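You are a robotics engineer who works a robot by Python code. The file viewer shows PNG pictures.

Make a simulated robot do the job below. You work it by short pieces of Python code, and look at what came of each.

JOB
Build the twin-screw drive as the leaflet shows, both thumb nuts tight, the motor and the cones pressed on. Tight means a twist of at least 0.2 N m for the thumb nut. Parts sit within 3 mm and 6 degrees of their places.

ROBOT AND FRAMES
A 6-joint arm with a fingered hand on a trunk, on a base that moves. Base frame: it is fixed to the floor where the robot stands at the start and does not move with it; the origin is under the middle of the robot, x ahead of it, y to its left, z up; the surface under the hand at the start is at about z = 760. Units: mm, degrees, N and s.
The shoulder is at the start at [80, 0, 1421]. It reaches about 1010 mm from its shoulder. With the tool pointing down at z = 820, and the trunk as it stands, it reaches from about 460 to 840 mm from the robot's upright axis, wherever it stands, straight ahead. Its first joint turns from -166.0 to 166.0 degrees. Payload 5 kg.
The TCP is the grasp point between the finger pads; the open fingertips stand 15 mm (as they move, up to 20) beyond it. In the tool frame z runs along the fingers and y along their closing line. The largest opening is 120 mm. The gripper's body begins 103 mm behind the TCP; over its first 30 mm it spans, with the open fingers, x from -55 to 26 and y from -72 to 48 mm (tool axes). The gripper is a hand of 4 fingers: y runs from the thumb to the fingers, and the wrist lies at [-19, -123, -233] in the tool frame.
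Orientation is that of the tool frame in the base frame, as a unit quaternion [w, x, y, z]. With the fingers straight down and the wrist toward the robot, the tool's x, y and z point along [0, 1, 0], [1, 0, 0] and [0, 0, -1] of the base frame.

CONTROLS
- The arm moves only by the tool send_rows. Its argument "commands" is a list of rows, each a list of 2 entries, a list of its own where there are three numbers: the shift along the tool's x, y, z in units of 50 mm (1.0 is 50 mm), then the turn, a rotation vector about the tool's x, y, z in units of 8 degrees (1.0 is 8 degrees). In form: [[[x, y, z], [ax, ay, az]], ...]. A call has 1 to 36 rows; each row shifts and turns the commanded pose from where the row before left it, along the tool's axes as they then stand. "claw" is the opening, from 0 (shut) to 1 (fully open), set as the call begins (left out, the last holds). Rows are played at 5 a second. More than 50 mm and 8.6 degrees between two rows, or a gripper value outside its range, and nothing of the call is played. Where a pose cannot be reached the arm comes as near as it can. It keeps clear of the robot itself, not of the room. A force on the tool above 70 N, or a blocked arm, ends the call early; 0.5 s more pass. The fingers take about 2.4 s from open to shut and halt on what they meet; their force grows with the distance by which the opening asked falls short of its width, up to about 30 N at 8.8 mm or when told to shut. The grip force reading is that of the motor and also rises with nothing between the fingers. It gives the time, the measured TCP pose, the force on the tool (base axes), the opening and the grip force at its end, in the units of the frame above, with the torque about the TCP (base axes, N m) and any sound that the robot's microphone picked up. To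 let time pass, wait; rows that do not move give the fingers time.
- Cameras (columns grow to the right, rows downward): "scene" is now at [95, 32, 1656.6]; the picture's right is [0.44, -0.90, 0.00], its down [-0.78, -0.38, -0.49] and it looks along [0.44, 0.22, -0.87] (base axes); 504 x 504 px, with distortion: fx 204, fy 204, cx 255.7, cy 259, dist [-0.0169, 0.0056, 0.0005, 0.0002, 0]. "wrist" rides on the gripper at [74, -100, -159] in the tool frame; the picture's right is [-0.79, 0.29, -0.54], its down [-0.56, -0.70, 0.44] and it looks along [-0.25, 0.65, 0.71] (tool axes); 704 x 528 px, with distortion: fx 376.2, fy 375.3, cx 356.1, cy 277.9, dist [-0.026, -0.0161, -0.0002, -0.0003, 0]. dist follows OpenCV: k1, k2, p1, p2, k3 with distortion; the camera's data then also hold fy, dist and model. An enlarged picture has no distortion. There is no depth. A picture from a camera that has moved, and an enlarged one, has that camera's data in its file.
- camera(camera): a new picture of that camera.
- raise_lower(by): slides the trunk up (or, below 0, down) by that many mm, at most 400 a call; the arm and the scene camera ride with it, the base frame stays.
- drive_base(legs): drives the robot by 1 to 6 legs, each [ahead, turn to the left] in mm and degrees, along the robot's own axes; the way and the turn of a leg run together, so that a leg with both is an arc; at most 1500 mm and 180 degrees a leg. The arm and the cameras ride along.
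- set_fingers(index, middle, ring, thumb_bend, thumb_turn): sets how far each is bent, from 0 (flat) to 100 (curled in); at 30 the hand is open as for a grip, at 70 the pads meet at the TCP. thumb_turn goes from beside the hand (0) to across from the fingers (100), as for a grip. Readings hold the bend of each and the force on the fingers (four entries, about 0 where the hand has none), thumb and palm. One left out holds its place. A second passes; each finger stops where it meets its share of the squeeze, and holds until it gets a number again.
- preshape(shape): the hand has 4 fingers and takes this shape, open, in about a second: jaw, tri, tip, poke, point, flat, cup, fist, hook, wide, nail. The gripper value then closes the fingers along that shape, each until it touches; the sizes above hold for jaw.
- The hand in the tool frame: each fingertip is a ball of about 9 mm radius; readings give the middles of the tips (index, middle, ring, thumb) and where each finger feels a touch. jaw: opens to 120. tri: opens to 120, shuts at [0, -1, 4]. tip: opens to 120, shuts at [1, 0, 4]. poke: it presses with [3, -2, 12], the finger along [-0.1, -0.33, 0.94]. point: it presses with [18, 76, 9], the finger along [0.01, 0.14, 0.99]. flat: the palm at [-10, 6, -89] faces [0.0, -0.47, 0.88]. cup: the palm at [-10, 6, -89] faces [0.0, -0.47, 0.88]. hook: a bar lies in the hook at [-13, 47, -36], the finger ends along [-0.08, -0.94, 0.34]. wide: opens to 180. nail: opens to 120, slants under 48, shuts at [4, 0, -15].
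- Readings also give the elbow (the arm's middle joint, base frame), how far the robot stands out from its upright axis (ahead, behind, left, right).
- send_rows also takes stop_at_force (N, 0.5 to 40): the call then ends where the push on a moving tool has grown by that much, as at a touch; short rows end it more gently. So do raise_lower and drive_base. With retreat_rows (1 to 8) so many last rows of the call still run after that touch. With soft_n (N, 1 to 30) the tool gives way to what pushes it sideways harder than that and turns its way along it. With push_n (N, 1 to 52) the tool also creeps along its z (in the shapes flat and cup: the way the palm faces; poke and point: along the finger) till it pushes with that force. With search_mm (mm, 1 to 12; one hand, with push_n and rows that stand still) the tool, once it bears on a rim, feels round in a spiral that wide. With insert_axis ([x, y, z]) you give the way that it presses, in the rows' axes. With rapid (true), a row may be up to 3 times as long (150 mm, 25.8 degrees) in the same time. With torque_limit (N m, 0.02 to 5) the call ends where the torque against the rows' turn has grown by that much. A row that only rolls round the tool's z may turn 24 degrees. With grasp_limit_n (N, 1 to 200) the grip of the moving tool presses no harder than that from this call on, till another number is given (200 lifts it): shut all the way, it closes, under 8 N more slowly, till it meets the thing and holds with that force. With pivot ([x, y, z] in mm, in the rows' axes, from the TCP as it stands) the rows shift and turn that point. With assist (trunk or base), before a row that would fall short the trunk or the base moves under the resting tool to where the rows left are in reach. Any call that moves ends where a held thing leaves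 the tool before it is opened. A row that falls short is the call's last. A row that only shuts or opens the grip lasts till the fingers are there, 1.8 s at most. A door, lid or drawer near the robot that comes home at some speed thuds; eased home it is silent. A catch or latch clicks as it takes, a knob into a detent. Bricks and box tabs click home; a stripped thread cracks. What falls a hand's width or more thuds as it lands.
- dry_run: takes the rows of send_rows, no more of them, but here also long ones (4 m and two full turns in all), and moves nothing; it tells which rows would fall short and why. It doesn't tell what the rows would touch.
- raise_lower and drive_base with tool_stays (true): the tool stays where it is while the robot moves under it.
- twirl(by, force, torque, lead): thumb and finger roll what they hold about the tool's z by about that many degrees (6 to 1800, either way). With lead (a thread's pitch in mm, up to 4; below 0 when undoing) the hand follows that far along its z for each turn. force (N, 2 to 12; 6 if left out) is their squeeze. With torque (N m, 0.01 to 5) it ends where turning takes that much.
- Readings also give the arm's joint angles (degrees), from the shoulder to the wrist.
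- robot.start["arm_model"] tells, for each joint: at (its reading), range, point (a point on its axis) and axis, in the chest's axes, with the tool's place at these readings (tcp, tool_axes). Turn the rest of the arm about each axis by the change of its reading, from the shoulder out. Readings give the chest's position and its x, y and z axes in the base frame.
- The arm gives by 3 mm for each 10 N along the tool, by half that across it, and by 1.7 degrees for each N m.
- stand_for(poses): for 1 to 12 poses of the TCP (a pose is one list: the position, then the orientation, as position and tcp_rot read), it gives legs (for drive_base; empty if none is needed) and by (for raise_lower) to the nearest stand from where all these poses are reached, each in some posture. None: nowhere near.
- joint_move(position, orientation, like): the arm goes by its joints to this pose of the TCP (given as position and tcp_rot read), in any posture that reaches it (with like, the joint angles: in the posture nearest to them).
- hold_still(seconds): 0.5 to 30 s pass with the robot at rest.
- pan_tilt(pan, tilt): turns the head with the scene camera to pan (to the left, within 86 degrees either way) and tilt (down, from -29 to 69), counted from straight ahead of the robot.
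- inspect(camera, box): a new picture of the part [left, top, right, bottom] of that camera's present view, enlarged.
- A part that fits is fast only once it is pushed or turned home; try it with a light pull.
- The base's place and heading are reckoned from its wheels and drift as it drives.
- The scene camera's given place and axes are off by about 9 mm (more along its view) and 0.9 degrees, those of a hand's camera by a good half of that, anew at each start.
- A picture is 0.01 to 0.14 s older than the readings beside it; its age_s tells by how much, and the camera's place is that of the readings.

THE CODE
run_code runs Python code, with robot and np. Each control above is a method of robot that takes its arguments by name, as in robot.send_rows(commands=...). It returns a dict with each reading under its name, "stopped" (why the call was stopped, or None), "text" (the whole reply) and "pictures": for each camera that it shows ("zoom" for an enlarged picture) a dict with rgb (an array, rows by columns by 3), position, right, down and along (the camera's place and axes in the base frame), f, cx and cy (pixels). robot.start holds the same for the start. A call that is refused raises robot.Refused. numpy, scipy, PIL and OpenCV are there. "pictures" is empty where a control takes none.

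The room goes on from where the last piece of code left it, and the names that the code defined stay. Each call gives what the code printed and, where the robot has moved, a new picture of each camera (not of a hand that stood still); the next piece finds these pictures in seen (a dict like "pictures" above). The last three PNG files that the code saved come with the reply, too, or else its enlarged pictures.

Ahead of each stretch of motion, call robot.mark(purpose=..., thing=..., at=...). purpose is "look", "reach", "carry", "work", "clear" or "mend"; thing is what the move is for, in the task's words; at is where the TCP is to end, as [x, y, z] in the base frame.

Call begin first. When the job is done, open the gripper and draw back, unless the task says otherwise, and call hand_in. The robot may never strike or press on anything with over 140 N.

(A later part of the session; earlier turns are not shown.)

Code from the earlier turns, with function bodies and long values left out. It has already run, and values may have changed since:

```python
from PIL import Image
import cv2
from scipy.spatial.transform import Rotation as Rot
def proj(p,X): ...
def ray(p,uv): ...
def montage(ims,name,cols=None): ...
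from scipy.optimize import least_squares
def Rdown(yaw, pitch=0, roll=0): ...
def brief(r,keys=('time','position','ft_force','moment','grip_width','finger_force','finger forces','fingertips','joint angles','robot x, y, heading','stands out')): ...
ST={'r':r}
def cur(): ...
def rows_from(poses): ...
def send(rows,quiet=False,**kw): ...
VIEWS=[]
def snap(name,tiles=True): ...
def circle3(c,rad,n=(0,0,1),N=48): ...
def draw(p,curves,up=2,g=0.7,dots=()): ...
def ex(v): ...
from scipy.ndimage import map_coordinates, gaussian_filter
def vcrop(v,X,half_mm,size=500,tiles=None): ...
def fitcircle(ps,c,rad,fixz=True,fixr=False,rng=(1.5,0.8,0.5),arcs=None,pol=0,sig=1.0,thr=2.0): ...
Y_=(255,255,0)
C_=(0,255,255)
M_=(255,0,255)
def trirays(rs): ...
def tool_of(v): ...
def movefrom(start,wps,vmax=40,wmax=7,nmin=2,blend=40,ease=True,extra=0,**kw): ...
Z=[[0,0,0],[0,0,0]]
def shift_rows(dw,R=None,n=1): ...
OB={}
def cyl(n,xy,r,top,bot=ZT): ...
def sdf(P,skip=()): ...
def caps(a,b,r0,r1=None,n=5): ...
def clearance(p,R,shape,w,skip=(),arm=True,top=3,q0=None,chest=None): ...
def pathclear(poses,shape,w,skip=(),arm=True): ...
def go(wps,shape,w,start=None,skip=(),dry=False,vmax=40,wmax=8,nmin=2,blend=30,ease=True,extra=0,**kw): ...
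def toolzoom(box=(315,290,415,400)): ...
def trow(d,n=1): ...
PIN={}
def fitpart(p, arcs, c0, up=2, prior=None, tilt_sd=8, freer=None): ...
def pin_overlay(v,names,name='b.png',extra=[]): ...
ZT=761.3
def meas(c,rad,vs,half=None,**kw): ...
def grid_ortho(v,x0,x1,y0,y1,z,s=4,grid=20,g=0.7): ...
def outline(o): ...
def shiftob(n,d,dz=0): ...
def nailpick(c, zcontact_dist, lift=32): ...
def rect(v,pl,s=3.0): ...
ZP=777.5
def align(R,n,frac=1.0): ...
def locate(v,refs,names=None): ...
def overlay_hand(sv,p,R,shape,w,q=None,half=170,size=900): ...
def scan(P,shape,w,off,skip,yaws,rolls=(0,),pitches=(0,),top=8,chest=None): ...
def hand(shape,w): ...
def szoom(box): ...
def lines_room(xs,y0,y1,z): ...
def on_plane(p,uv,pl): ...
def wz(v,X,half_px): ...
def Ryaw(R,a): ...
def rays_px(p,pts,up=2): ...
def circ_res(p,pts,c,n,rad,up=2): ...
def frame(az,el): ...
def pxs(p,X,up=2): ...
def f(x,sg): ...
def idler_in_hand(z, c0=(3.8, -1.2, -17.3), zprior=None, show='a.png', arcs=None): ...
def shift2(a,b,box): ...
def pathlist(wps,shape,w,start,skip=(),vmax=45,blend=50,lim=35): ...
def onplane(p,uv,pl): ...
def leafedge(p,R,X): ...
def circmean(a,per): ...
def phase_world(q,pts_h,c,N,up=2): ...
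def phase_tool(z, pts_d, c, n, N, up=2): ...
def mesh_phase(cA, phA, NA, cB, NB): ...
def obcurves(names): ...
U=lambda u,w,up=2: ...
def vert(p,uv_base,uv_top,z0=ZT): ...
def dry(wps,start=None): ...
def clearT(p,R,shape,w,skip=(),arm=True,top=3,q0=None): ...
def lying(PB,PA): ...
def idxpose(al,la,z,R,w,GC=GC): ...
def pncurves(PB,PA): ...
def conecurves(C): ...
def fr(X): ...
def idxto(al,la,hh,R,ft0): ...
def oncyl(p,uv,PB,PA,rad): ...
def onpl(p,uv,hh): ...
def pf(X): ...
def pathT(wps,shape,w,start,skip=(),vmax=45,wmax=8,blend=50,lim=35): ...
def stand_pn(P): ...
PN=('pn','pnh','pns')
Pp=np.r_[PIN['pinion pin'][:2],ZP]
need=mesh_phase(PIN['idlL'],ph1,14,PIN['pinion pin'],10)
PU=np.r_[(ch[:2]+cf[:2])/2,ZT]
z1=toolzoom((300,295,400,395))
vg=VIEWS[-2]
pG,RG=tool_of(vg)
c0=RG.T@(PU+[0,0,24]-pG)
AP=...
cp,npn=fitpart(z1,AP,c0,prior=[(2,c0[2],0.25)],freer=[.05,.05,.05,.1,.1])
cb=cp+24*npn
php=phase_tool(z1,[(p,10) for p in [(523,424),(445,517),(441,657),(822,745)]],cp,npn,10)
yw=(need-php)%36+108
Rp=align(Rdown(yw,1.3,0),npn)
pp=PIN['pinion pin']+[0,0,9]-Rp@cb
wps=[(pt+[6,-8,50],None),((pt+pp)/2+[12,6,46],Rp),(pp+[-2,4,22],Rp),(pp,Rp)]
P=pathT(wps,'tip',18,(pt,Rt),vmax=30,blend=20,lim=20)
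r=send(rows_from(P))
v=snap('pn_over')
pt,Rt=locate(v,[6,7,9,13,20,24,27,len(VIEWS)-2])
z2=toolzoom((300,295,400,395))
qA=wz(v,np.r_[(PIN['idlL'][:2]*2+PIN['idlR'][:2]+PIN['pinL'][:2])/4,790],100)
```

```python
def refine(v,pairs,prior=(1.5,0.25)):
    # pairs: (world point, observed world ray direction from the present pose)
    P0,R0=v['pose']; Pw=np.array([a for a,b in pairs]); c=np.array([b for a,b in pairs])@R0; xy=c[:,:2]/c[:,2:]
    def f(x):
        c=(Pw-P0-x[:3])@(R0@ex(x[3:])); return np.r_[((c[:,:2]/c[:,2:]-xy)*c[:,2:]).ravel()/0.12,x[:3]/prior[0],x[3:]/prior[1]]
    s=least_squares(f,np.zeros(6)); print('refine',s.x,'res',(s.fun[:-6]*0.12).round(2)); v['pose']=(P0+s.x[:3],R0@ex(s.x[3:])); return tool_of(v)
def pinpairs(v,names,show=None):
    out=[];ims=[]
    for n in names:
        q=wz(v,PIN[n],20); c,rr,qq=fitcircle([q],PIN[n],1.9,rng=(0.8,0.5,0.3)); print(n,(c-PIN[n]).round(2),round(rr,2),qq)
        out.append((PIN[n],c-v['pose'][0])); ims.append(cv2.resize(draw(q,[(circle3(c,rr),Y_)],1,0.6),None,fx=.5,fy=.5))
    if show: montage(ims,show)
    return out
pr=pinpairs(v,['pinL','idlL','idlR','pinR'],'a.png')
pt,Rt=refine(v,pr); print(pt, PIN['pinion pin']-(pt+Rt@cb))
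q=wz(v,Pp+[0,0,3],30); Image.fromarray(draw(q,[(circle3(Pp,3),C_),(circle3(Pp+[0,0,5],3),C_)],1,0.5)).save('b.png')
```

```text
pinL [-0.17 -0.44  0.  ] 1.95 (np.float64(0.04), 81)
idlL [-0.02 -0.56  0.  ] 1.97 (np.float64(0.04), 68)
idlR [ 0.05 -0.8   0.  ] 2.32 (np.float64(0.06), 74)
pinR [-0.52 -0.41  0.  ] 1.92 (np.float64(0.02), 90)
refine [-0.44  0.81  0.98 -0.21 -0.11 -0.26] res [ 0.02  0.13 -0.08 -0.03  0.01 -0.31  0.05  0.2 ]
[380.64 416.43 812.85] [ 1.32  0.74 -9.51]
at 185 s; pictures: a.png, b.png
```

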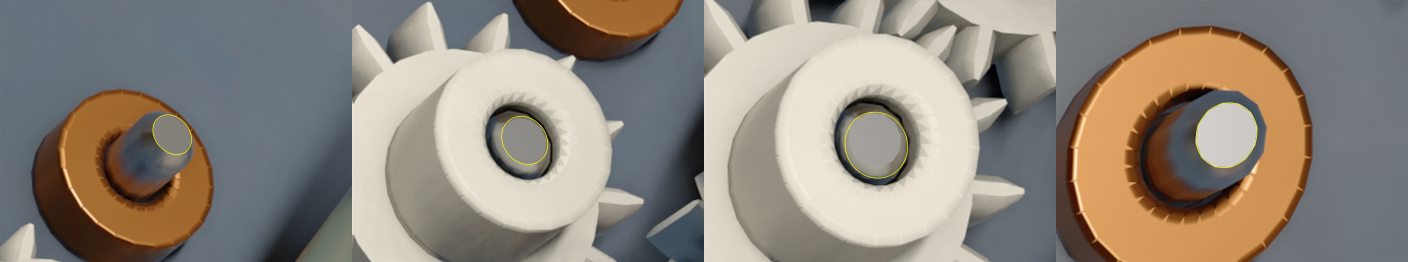

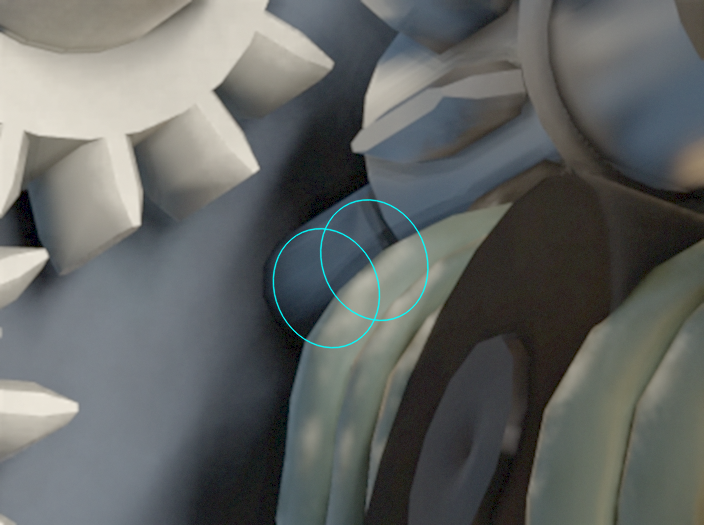

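```python
PIN['pinion pin']=PIN['pinion pin']+[-0.45,-0.1,0]; Pp=np.r_[PIN['pinion pin'][:2],ZP]
d=PIN['pinion pin']-(pt+Rt@cb); print(d)
r=send(shift_rows([d[0],d[1],-5],Rt,2)+shift_rows([0,0,d[2]+5+1.5],Rt,1))
r=send(shift_rows([0,0,-1.5-10.6],Rt,6),stop_at_force=3.5); print(r.get('touch'))
v=snap('pn_in'); pt2,Rt2=locate(v,[6,7,9,13,20,24,27,len(VIEWS)-2]); print(pt2,pt2+Rt2@cb,Pp)
z3=toolzoom((270,280,400,400))
Image.fromarray(draw(z3,[(circle3(cp+dz*npn,rad,npn),Y_) for (_,rad,dz) in AP],2,0.6)).save('a.png')
```

```text
[ 0.87  0.64 -9.51]
stopped: None | time=185.7 position=[382.2, 418.1, 803.0] ft_force=[-0.2, 0.2, -0.7] moment=[-0.01, -0.01, -0.01] grip_width=14.5 finger_force=7.2 finger forces=[7.9, 0.0, 0.0, 0.0, 7.6, 0.1] fingertips=[[0.4, 17.0, 4.8], [-10.3, -2.2, -69.7], [-32.7, -4.6, -78.1], [1.9, -18.7, 3.6]] joint angles=[-51.5, 5.7, 0.0, 113.9, 34.0, -98.2, -51.3] robot x, y, heading=[132.3, 2.3, -0.0] stands out=[387.0, 296.0, 477.0, 338.0]
stopped: stopped in row 6: the force on the tool changed by as much as was asked; the commanded pose now lies on the row's line, as far along as the tool got | time=187.8 position=[382.4, 417.9, 791.7] ft_force=[-0.5, -1.1, 1.2] moment=[-0.01, 0.0, -0.01] grip_width=14.6 finger_force=7.3 finger forces=[7.3, 0.0, 0.1, 0.0, 9.2, 0.1] fingertips=[[1.9, 17.6, 5.0], [-10.3, -2.2, -69.7], [-32.7, -4.6, -78.1], [1.9, -18.7, 3.6]] joint angles=[-51.5, 5.1, 0.0, 112.6, 33.8, -96.7, -52.5] robot x, y, heading=[132.3, 2.3, -0.0] stands out=[387.0, 296.0, 476.0, 338.0]
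[[2.1, 11.1, 5.4], None, None, [1.1, -13.3, 4.4]]
reg n 23 inl 23 med 0.11 [-0.72 -2.79 -1.86  0.24  0.55  0.11]
[381.54 417.35 791.42] [380.77 416.67 776.37] [380.8  416.26 777.5 ]
at 188 s; pictures: scene, wrist, a.png
```

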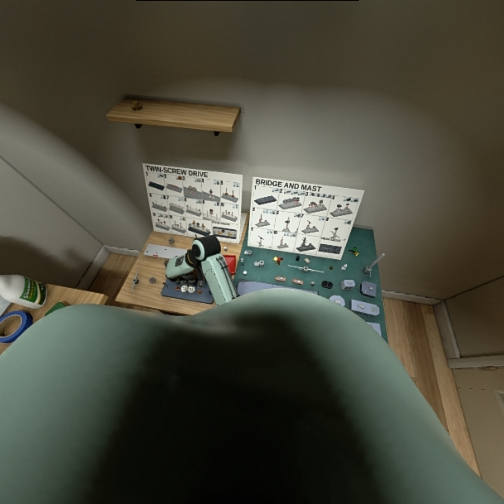

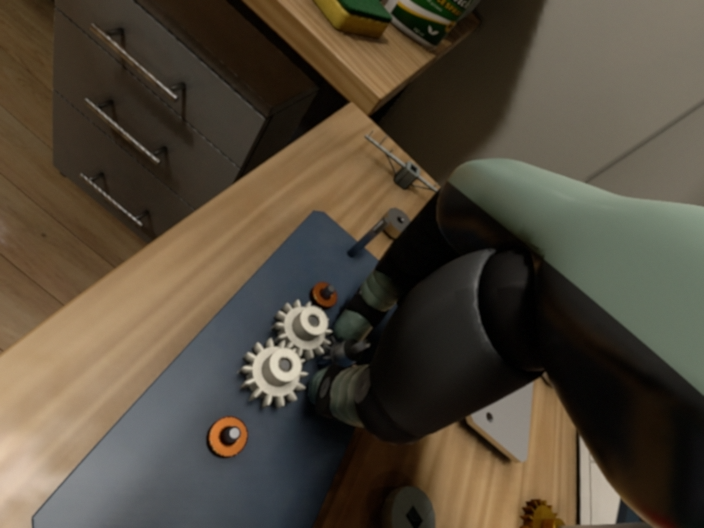

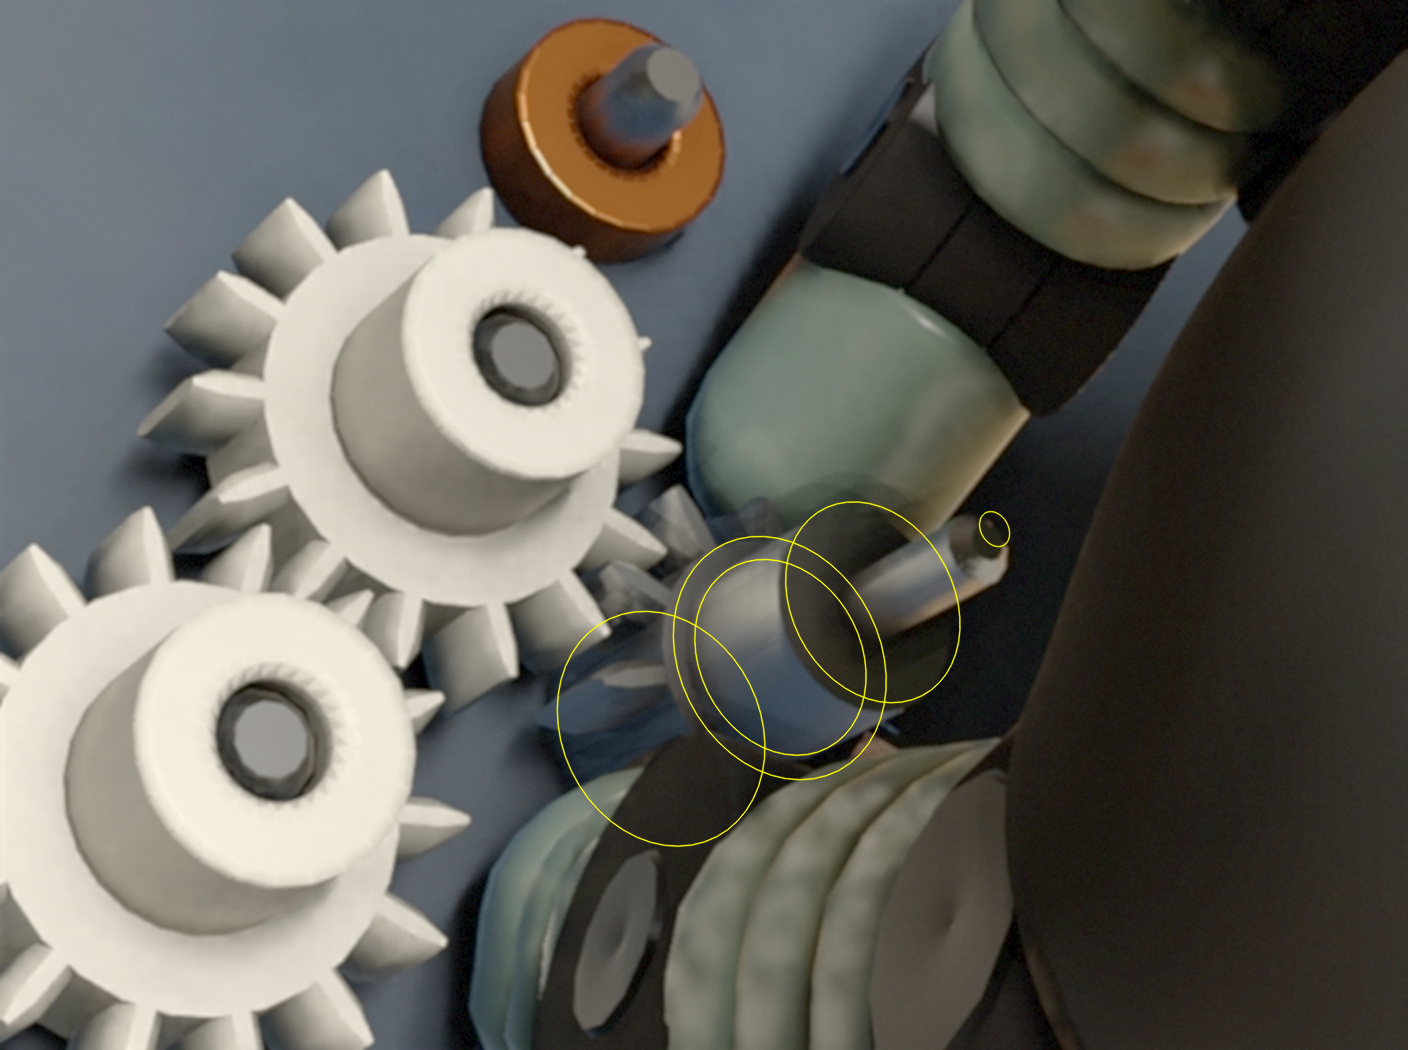

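```python
pS=(pt2+[0,0,0.8],Rt2); stand_pn(Pp)
idx={v['name']:i for i,v in enumerate(VIEWS)}
SA=np.array([565.1,479.8,ZT]); SB=np.array([577.1,419.9,ZT])
def sgc(S): return [(circle3(S+[0,0,hh],rr),col) for hh,rr,col in ((8,15.5,C_),(8,7,M_),(20,7,Y_),(93,2,Y_))]
ims=[]
for nm in ('i2_near','i2_down'):
    for S in (SA,SB):
        qq_=vcrop(VIEWS[idx[nm]],S+[0,0,10],28,500); ims.append(draw(qq_,sgc(S),1,0.6))
montage(ims,'a.png',2)
zs=szoom([190,236,222,258]); Image.fromarray(draw(zs,sgc(SA)+sgc(SB),2,0.7)).save('b.png')
```

```text
at 188 s; pictures: a.png, b.png
```

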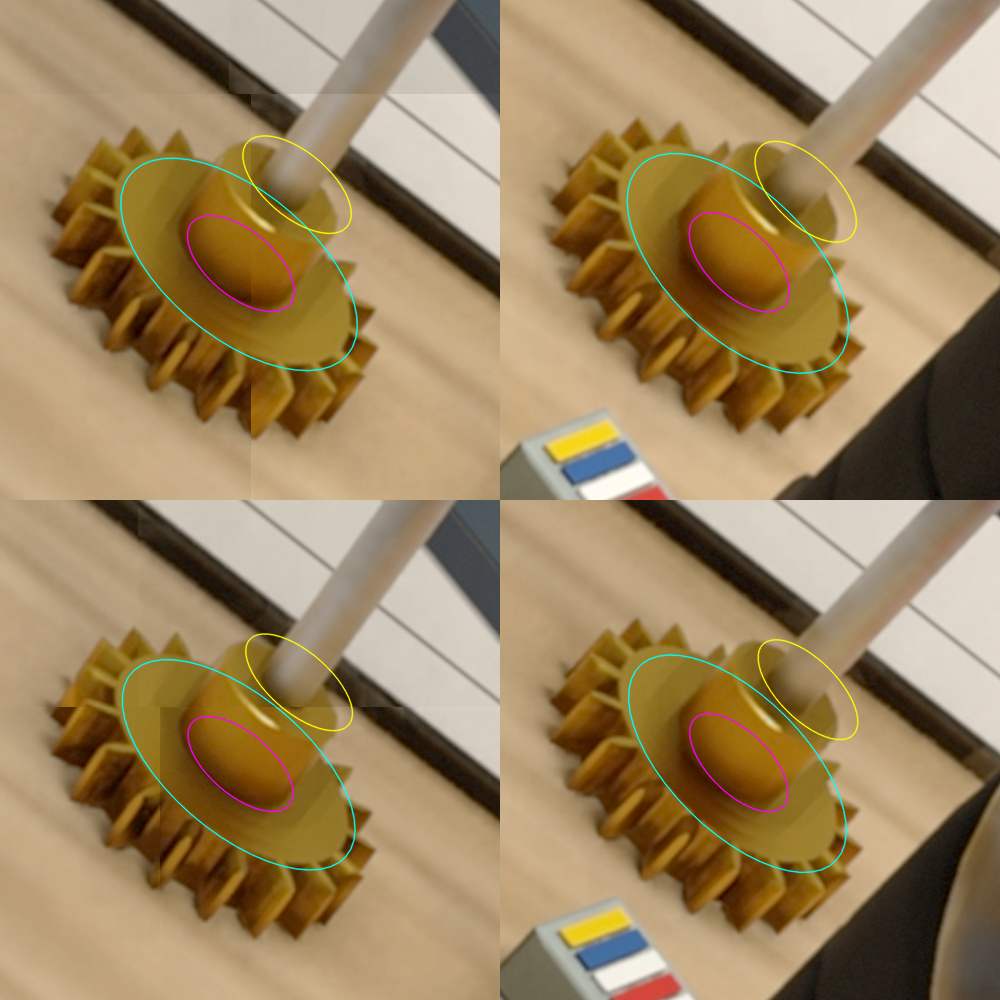

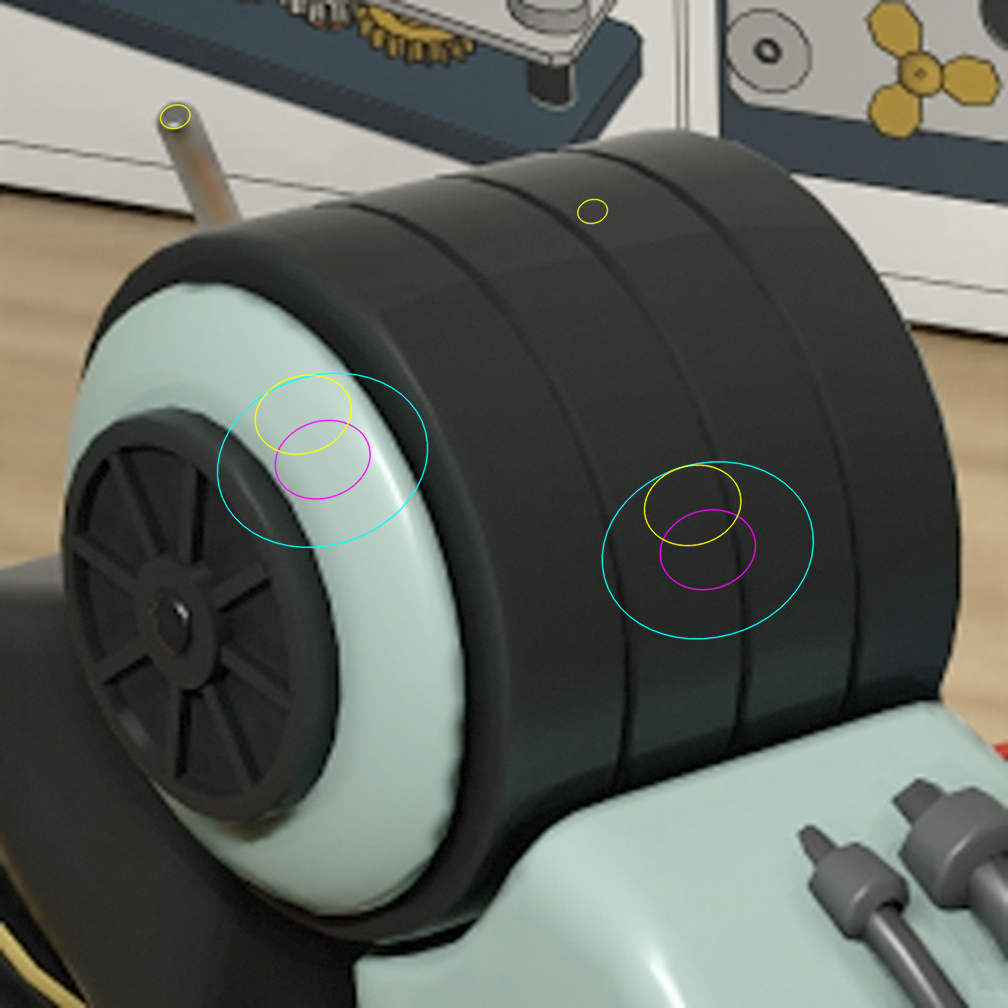

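```python
robot.mark(purpose='clear',thing='pinion',at=(pS[0]+[0,0,36]).round(0).tolist())
r=send([Z,Z]+shift_rows([0,0,8],Rt2,1)+shift_rows([0,0,28],Rt2,2),claw=22/120); print(r.get('touch'))
vA=snap('pn_placed'); ptA,RtA=locate(vA,[6,7,9,13,20,24,27,idx['pn_over']]); ptA,RtA=refine(vA,pinpairs(vA,['pinL','idlL','pinR'])); print(ptA)
qA=wz(vA,np.r_[(PIN['idlL'][:2]+PIN['idlR'][:2]+PIN['pinion pin'][:2])/3,792],85)
Image.fromarray(draw(qA,pncurves(Pp,np.array([0,0,1.]))[2:],2,0.6)).save('b.png')
Rg=Rdown(45,2.5,0); pg=SB+[0,0,78]-Rg@[0.8,-0.3,4.0]
robot.mark(purpose='reach',thing='brass shaft gear',at=pg.round(0).tolist())
r=go([(ptA+[15,0,45],None),(pg+[-25,0,48],Rg),(pg+[0,0,26],Rg)],'tip',22,start=(ptA,RtA),vmax=40,blend=30)
v=snap('sb_hover'); pt,Rt=locate(v,[6,7,9,13,20,24,27,idx['i2_near']]); print(pt,pg+[0,0,26])
q=wz(v,SB+[0,0,50],110)
Image.fromarray(draw(q,sgc(SB),2,0.6)).save('a.png')
```

```text
stopped: None | time=190.1 position=[381.7, 419.6, 828.7] ft_force=[-0.6, -0.5, 0.4] moment=[0.01, 0.02, 0.02] grip_width=20.5 finger_force=0.1 finger forces=[0.0, 0.0, 0.0, 0.0, 0.0, 0.0] fingertips=[[0.9, 21.2, 5.1], [-11.7, -6.4, -58.0], [-33.0, -7.8, -66.3], [-0.7, -20.9, 3.5]] joint angles=[-51.6, 7.2, 0.0, 116.6, 34.3, -101.6, -49.0] robot x, y, heading=[132.3, 2.3, -0.0] stands out=[386.0, 296.0, 476.0, 338.0]
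None
reg n 37 inl 36 med 0.13 [-0.06 -2.33 -1.46  0.2   0.33 -0.  ]
pinL [-0.03 -0.55  0.  ] 2.0 (np.float64(0.06), 73)
idlL [ 0.37 -0.88  0.  ] 2.22 (np.float64(0.06), 69)
pinR [-0.41 -0.51  0.  ] 1.92 (np.float64(0.02), 90)
refine [-0.47  0.66  1.15 -0.12 -0.1  -0.31] res [ 0.02  0.21 -0.07 -0.34  0.06  0.12]
[381.19 418.25 829.53]
rows 13 worst (('shaftB', 10.7, 15), array([578., 419., 869.])) ikerr 0.0 q5 min -107.0 q3 max 123.0 max dq 6.0
stopped: None | time=193.1 position=[579.2, 421.8, 866.4] ft_force=[0.4, 0.2, -0.3] moment=[0.01, 0.0, -0.01] grip_width=19.6 finger_force=0.0 finger forces=[0.0, 0.0, 0.0, 0.1, 0.0, 0.1] fingertips=[[0.6, 19.8, 4.9], [-12.4, -4.9, -55.3], [-33.0, -7.8, -66.3], [-0.7, -20.9, 3.5]] joint angles=[-46.9, 13.9, 0.0, 114.3, -1.2, -89.1, 1.7] robot x, y, heading=[132.3, 2.3, -0.0] stands out=[517.0, 296.0, 467.0, 338.0]
reg n 305 inl 296 med 0.02 [-1.26 -1.24  0.46  0.    0.13  0.08]
[577.79 419.72 867.34] [577.75 419.42 869.31]
at 193 s; pictures: scene, wrist, b.png, a.png
```

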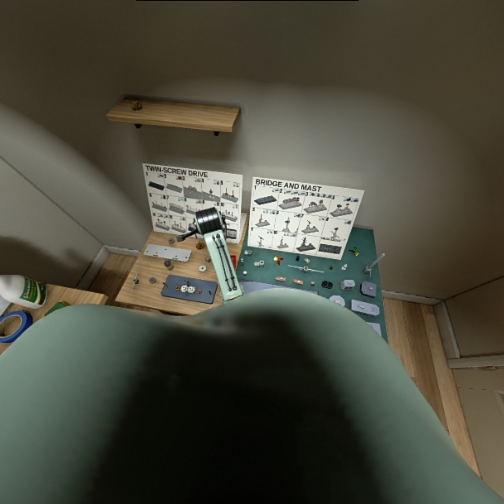

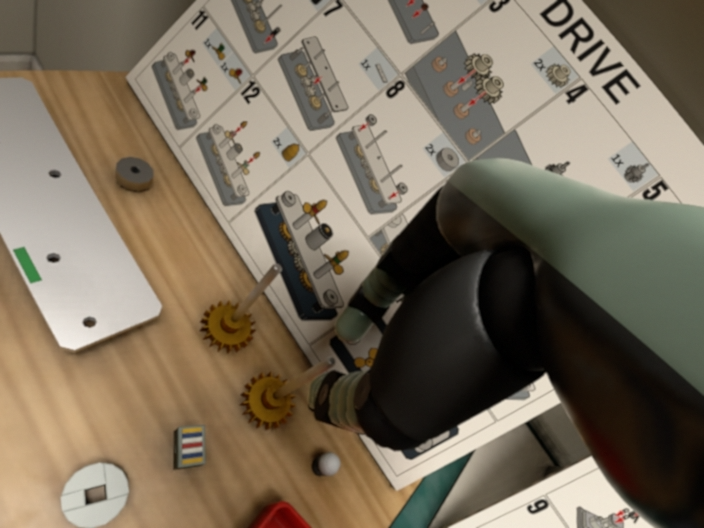

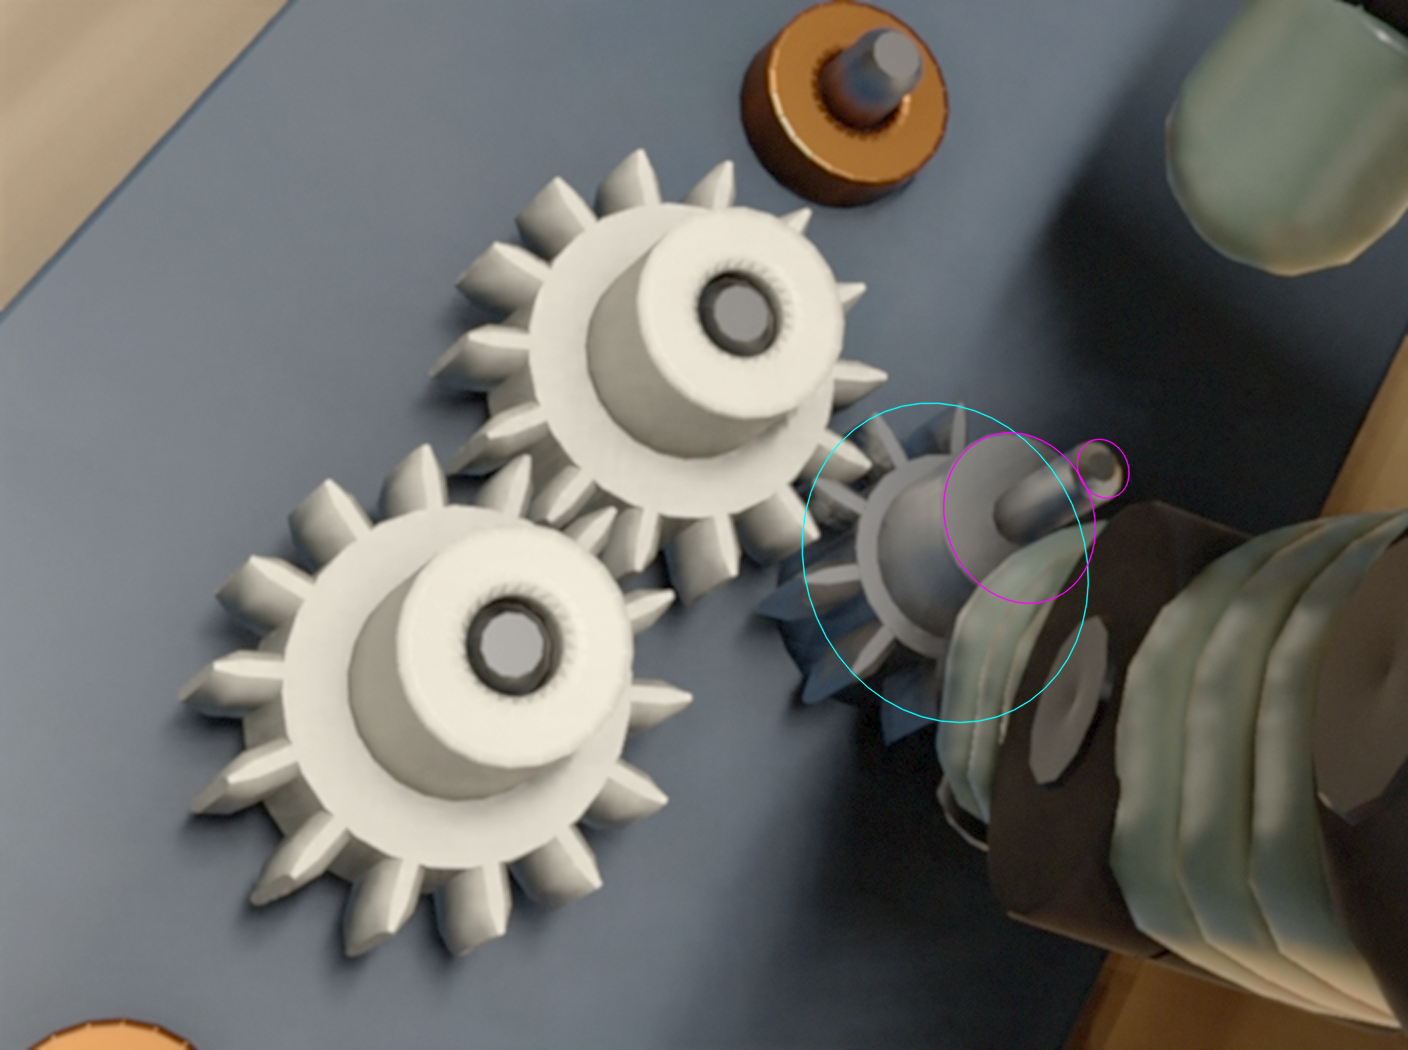

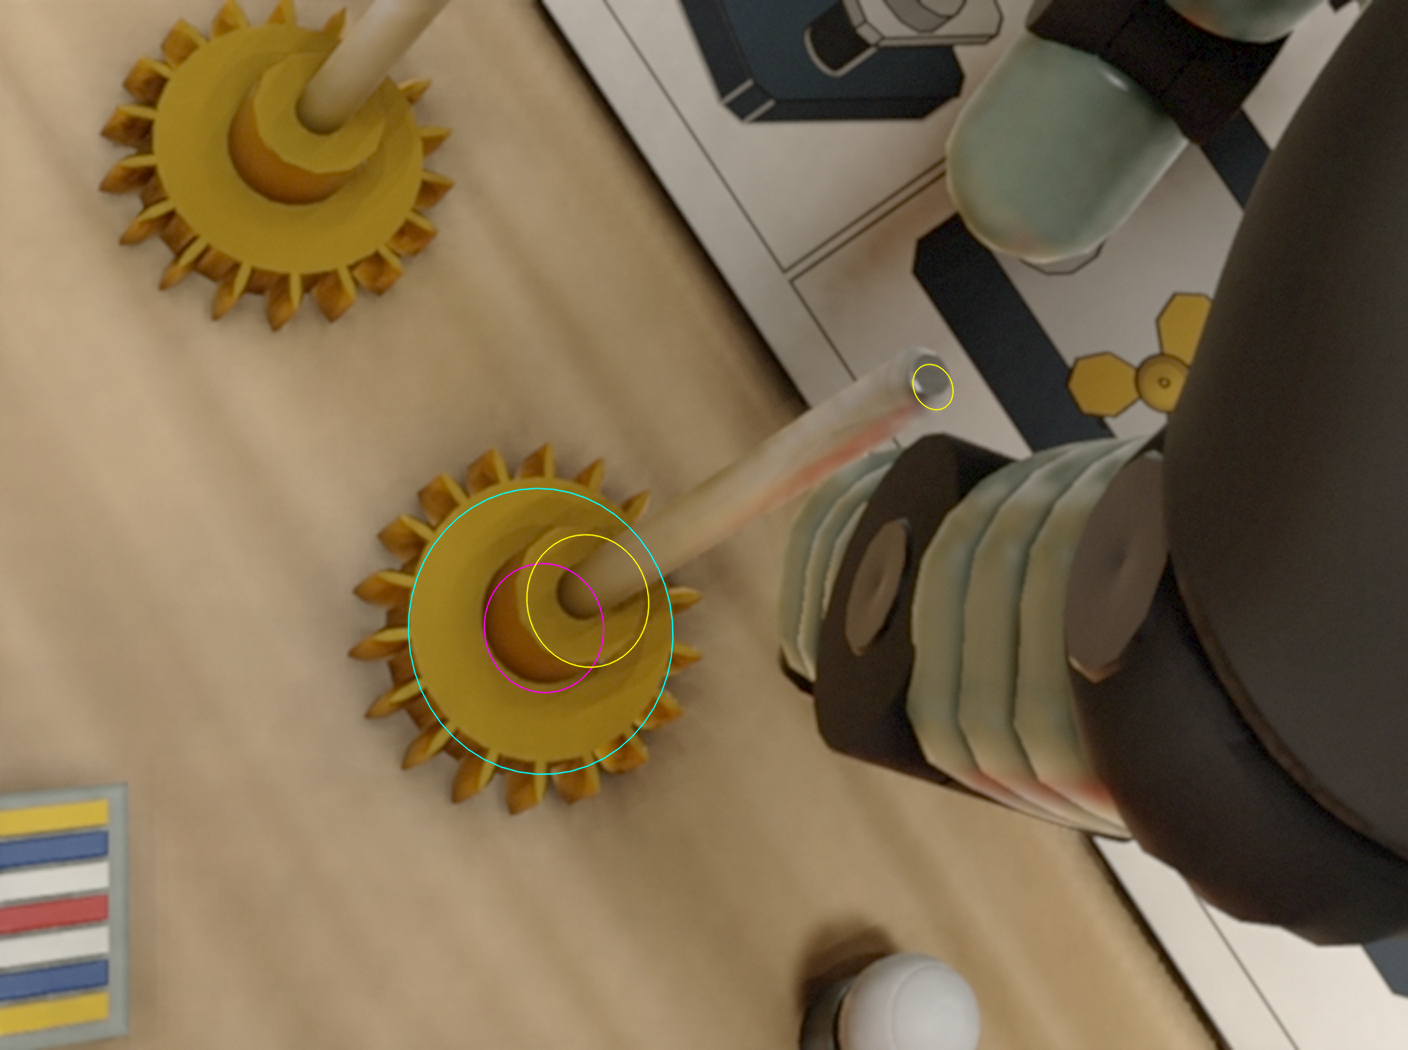

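```python
qB=wz(v,SB+[0,0,8],42); qAg=wz(v,SA+[0,0,8],42)
out=[]
for S,qq_ in ((SB,qB),(SA,qAg)):
    c,rr,k=fitcircle([qq_],S+[0,0,8],15.5,rng=(2,1,.5,.3)); c2,rr2,k2=fitcircle([qq_],np.r_[c[:2],ZT+18],7.5,rng=(1,.5,.3)); print(c,rr,k,c2,rr2,k2); out.append((c,rr,c2,rr2))
SB=np.r_[out[0][0][:2],ZT]; SA=np.r_[out[1][0][:2],ZT]
X,res=trirays([(SB,np.array([0,0,1.])),(np.asarray(q['position']),ray(q,U(934,382)))]); print('top',X[2]-ZT,res)
def toothphase(q,c,N,z,r0,r1,arc=(0,360)):
    # angle of the bright tooth tops on a ring at height z
    t=np.radians(np.arange(arc[0],arc[1],0.25)); G=cv2.GaussianBlur(q['rgb'].astype(np.float32).sum(2),(0,0),1); prof=0
    for r_ in np.linspace(r0,r1,7):
        uv=proj(q,np.c_[c[0]+r_*np.cos(t),c[1]+r_*np.sin(t),0*t+z]); prof=prof+map_coordinates(G,[uv[:,1],uv[:,0]],order=1)
    prof=prof-gaussian_filter(prof,4*360/N/2,mode='nearest'); per=360/N; ph=np.degrees(t)%per
    b=np.array([prof[abs((ph-a+per/2)%per-per/2)<per*0.06].mean() for a in np.arange(0,per,0.25)]); return np.argmax(b)*0.25
def teeth(c,N,ph,z,r0,r1): return [(np.array([[c[0]+r_*np.cos(a),c[1]+r_*np.sin(a),z] for r_ in (r0,r1)]),(255,0,0)) for a in np.radians(ph+np.arange(N)*360/N)]
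phB=toothphase(qB,SB,18,ZT+7.9,15.8,17.3); phA=toothphase(qAg,SA,18,ZT+7.9,15.8,17.3)
phL=phase_world(qA,[(p,790.7) for p in [(641,150),(728,161),(808,209),(864,287),(886,376),(873,464),(819,534),(558,178),(497,242)]],PIN['idlL'],14)
phR=phase_world(qA,[(p,790.7) for p in [(426,445),(329,480),(253,556),(673,592),(691,696),(667,799),(601,883),(529,456)]],PIN['idlR'],14)
print(phB,phA,phL,phR)
montage([draw(qq_,[(circle3(o[0],o[1]),C_),(circle3(o[2],o[3]),Y_)]+teeth(S,18,ph,ZT+7.9,15.5,19.6),1,0.6) for qq_,o,S,ph in ((qB,out[0],SB,phB),(qAg,out[1],SA,phA))],'a.png')
needR=mesh_phase(PIN['idlR'],phR,14,PIN['pinR'],18); needL=mesh_phase(PIN['idlL'],phL,14,PIN['pinL'],18); print((needR-phB)%20,(needL-phA)%20)
print(Rt.T@(SB+[0,0,93]-pt))
```

```text
[577.56 421.05 769.3 ] 15.44770542063956 (np.float64(0.03), 80) [577.64 421.06 779.3 ] 7.374182689567555 (np.float64(0.05), 72)
[565.3  480.61 769.3 ] 15.431391098679448 (np.float64(0.02), 66) [565.38 480.63 779.3 ] 7.367480194190052 (np.float64(0.07), 70)
top 92.54931265881817 [0.38, 0.38]
  r 15.7 a 25.1;  r 15.7 a 0.1;  r 15.7 a 25.6;  r 15.7 a 25.1;  r 15.7 a 25.4;  r 15.9 a 0.4;  r 15.6 a 0.7;  r 15.6 a 24.8;  r 15.6 a 24.4;
  r 15.7 a 23.2;  r 15.6 a 22.9;  r 15.6 a 22.7;  r 15.9 a 23.8;  r 15.8 a 23.9;  r 15.8 a 24.2;  r 15.6 a 24.5;  r 15.7 a 22.9;
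9.5 15.5 25.426140020989855 23.50532100826571
12.534654774889063 3.9307823630609846
[ 1.07  0.29 13.06]
at 193 s; pictures: a.png
```

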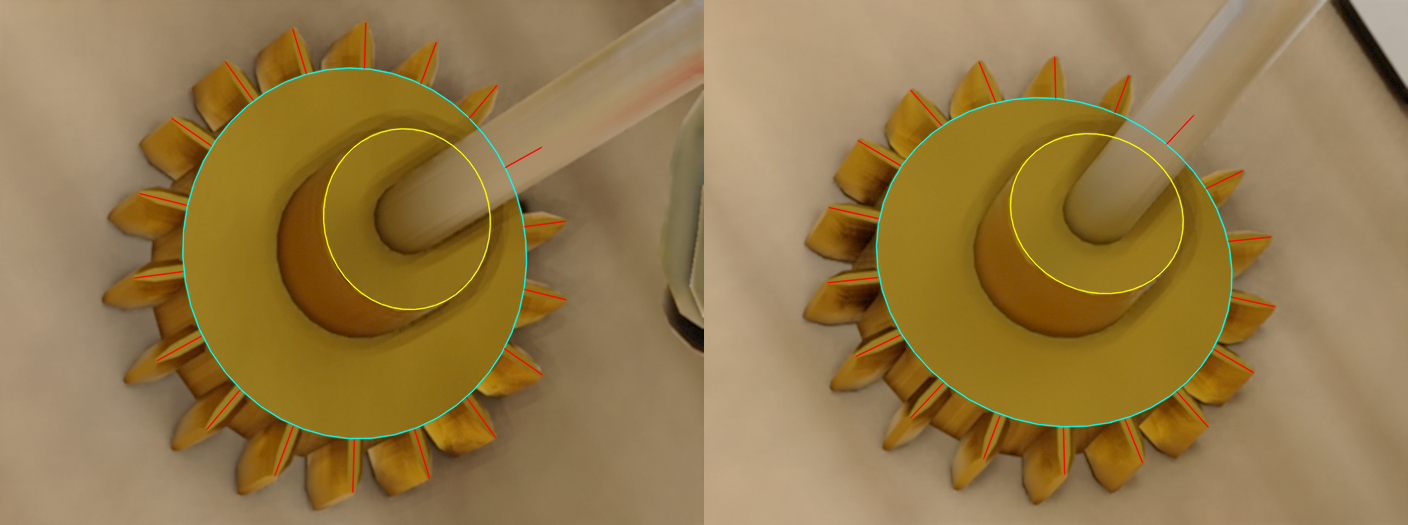

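```python
def rmshaft(n):
    for s in ('','g','h'): OB.pop(n+s,None)
def addshaft(n,S): cyl(n,S,3,S[2]+93); cyl(n+'g',S,19.8,S[2]+8); cyl(n+'h',S,7.5,S[2]+18)
rmshaft('shaftB'); addshaft('shaftA',SA)
offS=np.array([1.1,-0.3,4.2]); pg=SB+[0,0,78]-Rt@offS
r=movefrom((pt,Rt),[(pg+[0,0,16],Rt),(pg,Rt)],vmax=9,blend=4,claw=14/120)
r=send([Z]*4,claw=0,grasp_limit_n=7); print(r.get('touch'))
v=snap('sb_grip'); pt,Rt=locate(v,[6,7,9,13,idx['i2_near'],len(VIEWS)-2]); print(pt,pg)
z0=toolzoom((225,300,385,420))
def sgt(cb,n): return [(circle3(cb-hh*n,rr,n),col) for hh,rr,col in ((8,15.45,C_),(18,7.4,Y_),(93,1.7,Y_))]
Image.fromarray(draw(z0,sgt(Rt.T@(SB-pt),Rt.T@[0,0,-1.]),2,0.6)).save('a.png')
```

```text
stopped: None | time=194.2 position=[580.7, 420.2, 841.3] ft_force=[0.5, -0.3, 0.3] moment=[0.0, -0.01, 0.0] grip_width=11.4 finger_force=0.1 finger forces=[0.0, 0.0, 0.1, 0.0, 0.0, 0.0] fingertips=[[1.4, 15.5, 5.4], [-10.7, -4.1, -55.9], [-32.4, -8.8, -65.5], [0.4, -16.4, 3.8]] joint angles=[-46.9, 12.3, 0.0, 112.0, -1.2, -85.1, 1.7] robot x, y, heading=[132.3, 2.3, -0.0] stands out=[518.0, 296.0, 467.0, 338.0]
stopped: None | time=195.9 position=[580.8, 420.2, 841.7] ft_force=[0.0, -0.7, -0.4] moment=[-0.02, -0.04, -0.01] grip_width=0.0 finger_force=7.2 finger forces=[6.9, 0.1, 0.0, 0.1, 6.8, 0.0] fingertips=[[2.6, 8.4, 5.7], [-10.9, -5.1, -66.7], [-32.7, -7.0, -75.1], [-0.5, -11.2, 3.9]] joint angles=[-46.9, 12.2, 0.0, 112.0, -1.2, -85.0, 1.7] robot x, y, heading=[132.3, 2.3, -0.0] stands out=[518.0, 296.0, 467.0, 338.0]
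[[3.1, 1.4, 4.7], None, None, [0.7, -3.7, 4.1]]
reg n 280 inl 274 med 0.02 [-1.02 -0.55  0.6   0.02  0.11  0.05]
[579.14 419.76 843.47] [578.45 420.37 843.51]
at 196 s; pictures: scene, wrist, a.png
```

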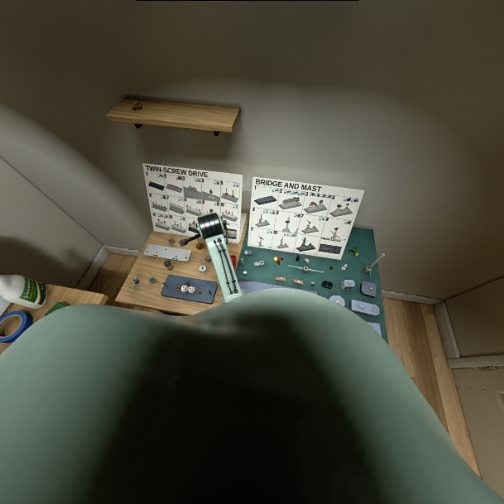

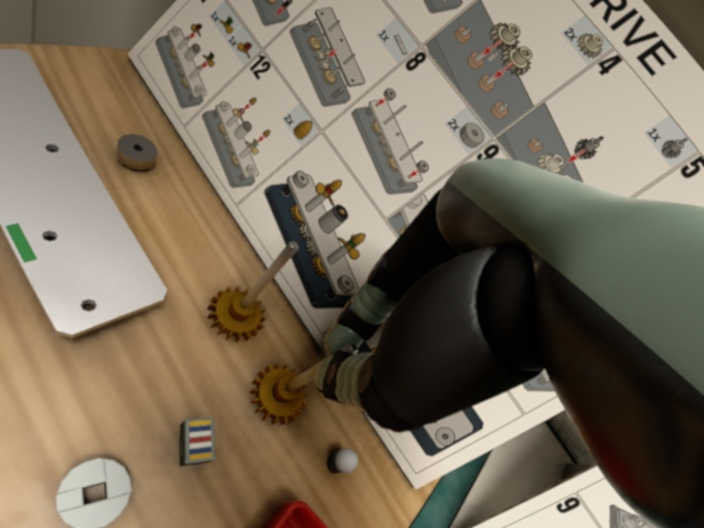

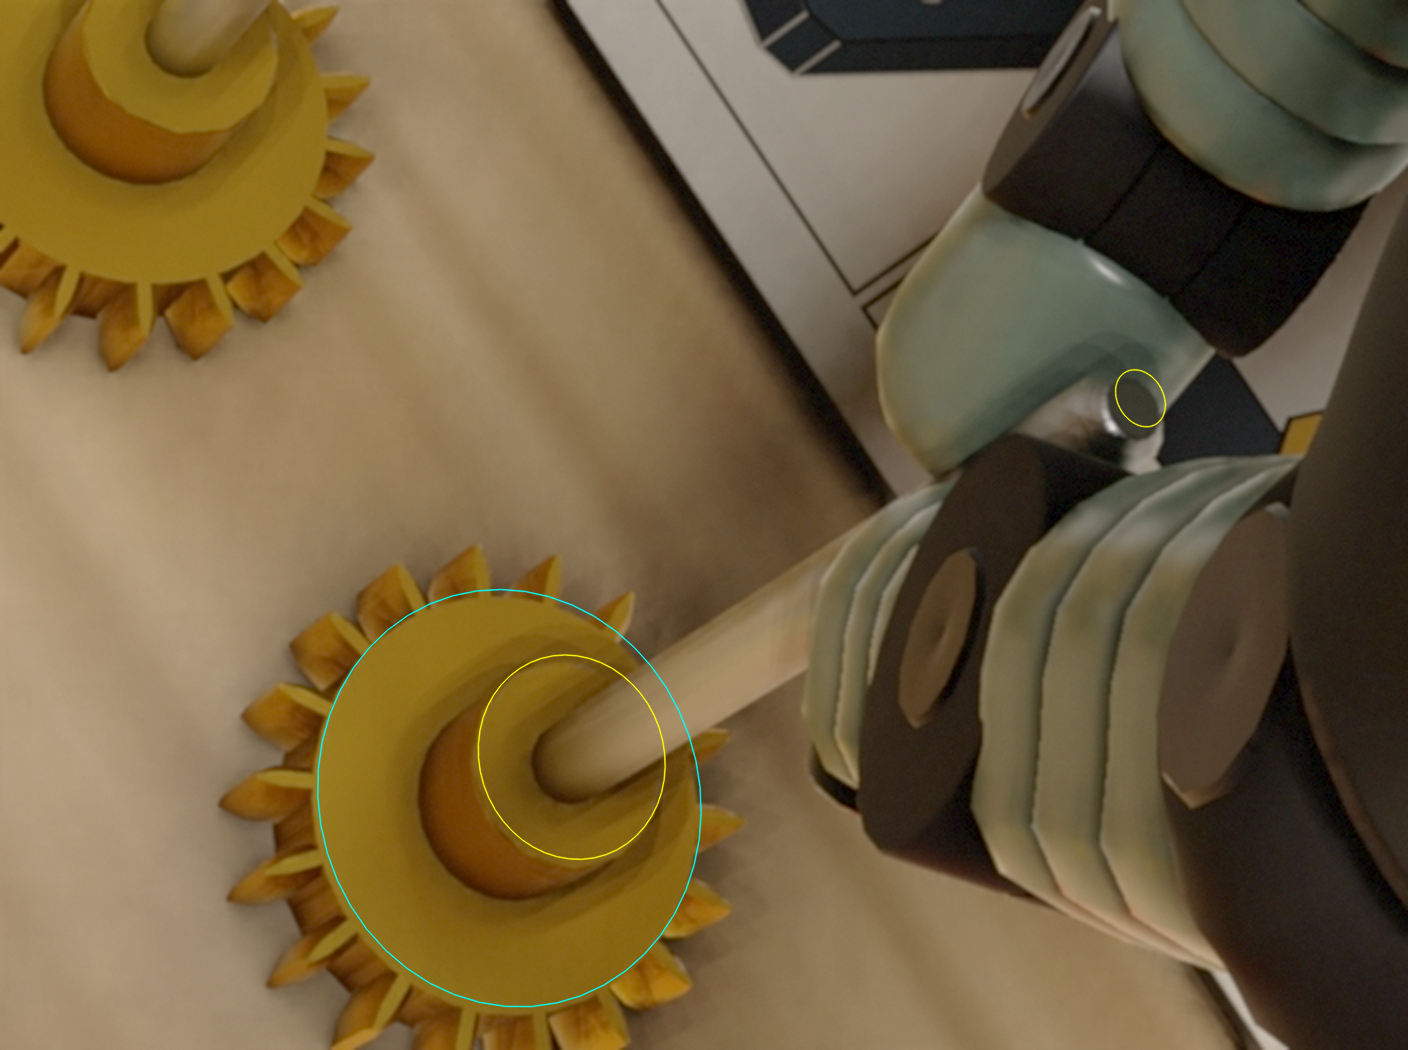

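```python
robot.mark(purpose='carry',thing='brass shaft gear',at=[377,351,866])
cb0=Rt.T@(SB-pt); n0=Rt.T@[0,0,-1.]
r=send(shift_rows([0,0,12],Rt,3)); print(r.get('touch'))
z1=toolzoom((225,300,385,420))
r=robot.hold_still(seconds=1.0); ST['r']=r; brief(r); print(r.get('touch'))
z2=toolzoom((225,300,385,420))
for bx in [(140,310,330,490),(520,175,590,235)]: print(shift2(z0,z1,bx),shift2(z1,z2,bx))
Image.fromarray(draw(z2,sgt(cb0,n0),2,0.6)).save('a.png')
```

```text
stopped: None | time=197.0 position=[580.0, 421.4, 853.6] ft_force=[-1.1, -0.2, -0.4] moment=[0.0, -0.02, 0.0] grip_width=0.0 finger_force=7.0 finger forces=[6.8, 0.1, 0.0, 0.1, 6.8, 0.0] fingertips=[[2.6, 8.4, 5.7], [-10.7, -2.9, -68.5], [-32.6, -4.7, -76.6], [-0.5, -11.2, 3.9]] joint angles=[-46.9, 13.0, 0.0, 113.2, -1.2, -87.0, 1.7] robot x, y, heading=[132.3, 2.3, -0.0] stands out=[517.0, 296.0, 467.0, 338.0]
[[2.0, 2.1, 4.9], None, None, [0.6, -4.0, 4.2]]
stopped: None | time=198.0 position=[578.5, 420.7, 854.9] ft_force=[0.5, 0.0, -1.3] moment=[0.01, -0.01, -0.05] grip_width=0.0 finger_force=7.2 finger forces=[6.9, 0.0, 0.0, 0.0, 6.8, 0.1] fingertips=[[2.6, 8.4, 5.7], [-10.7, -2.9, -68.5], [-32.8, -5.4, -78.1], [-0.5, -11.2, 3.9]] joint angles=[-46.9, 13.0, 0.0, 113.3, -1.2, -87.0, 1.7] robot x, y, heading=[132.3, 2.3, -0.0] stands out=[517.0, 296.0, 467.0, 338.0]
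[[2.5, 2.5, 5.2], None, None, [0.6, -4.0, 4.4]]
None (-1.93, -1.33, 0.96)
(2.01, -4.91, 0.83) (-1.85, -1.94, 0.98)
at 198 s; pictures: scene, wrist, a.png
```

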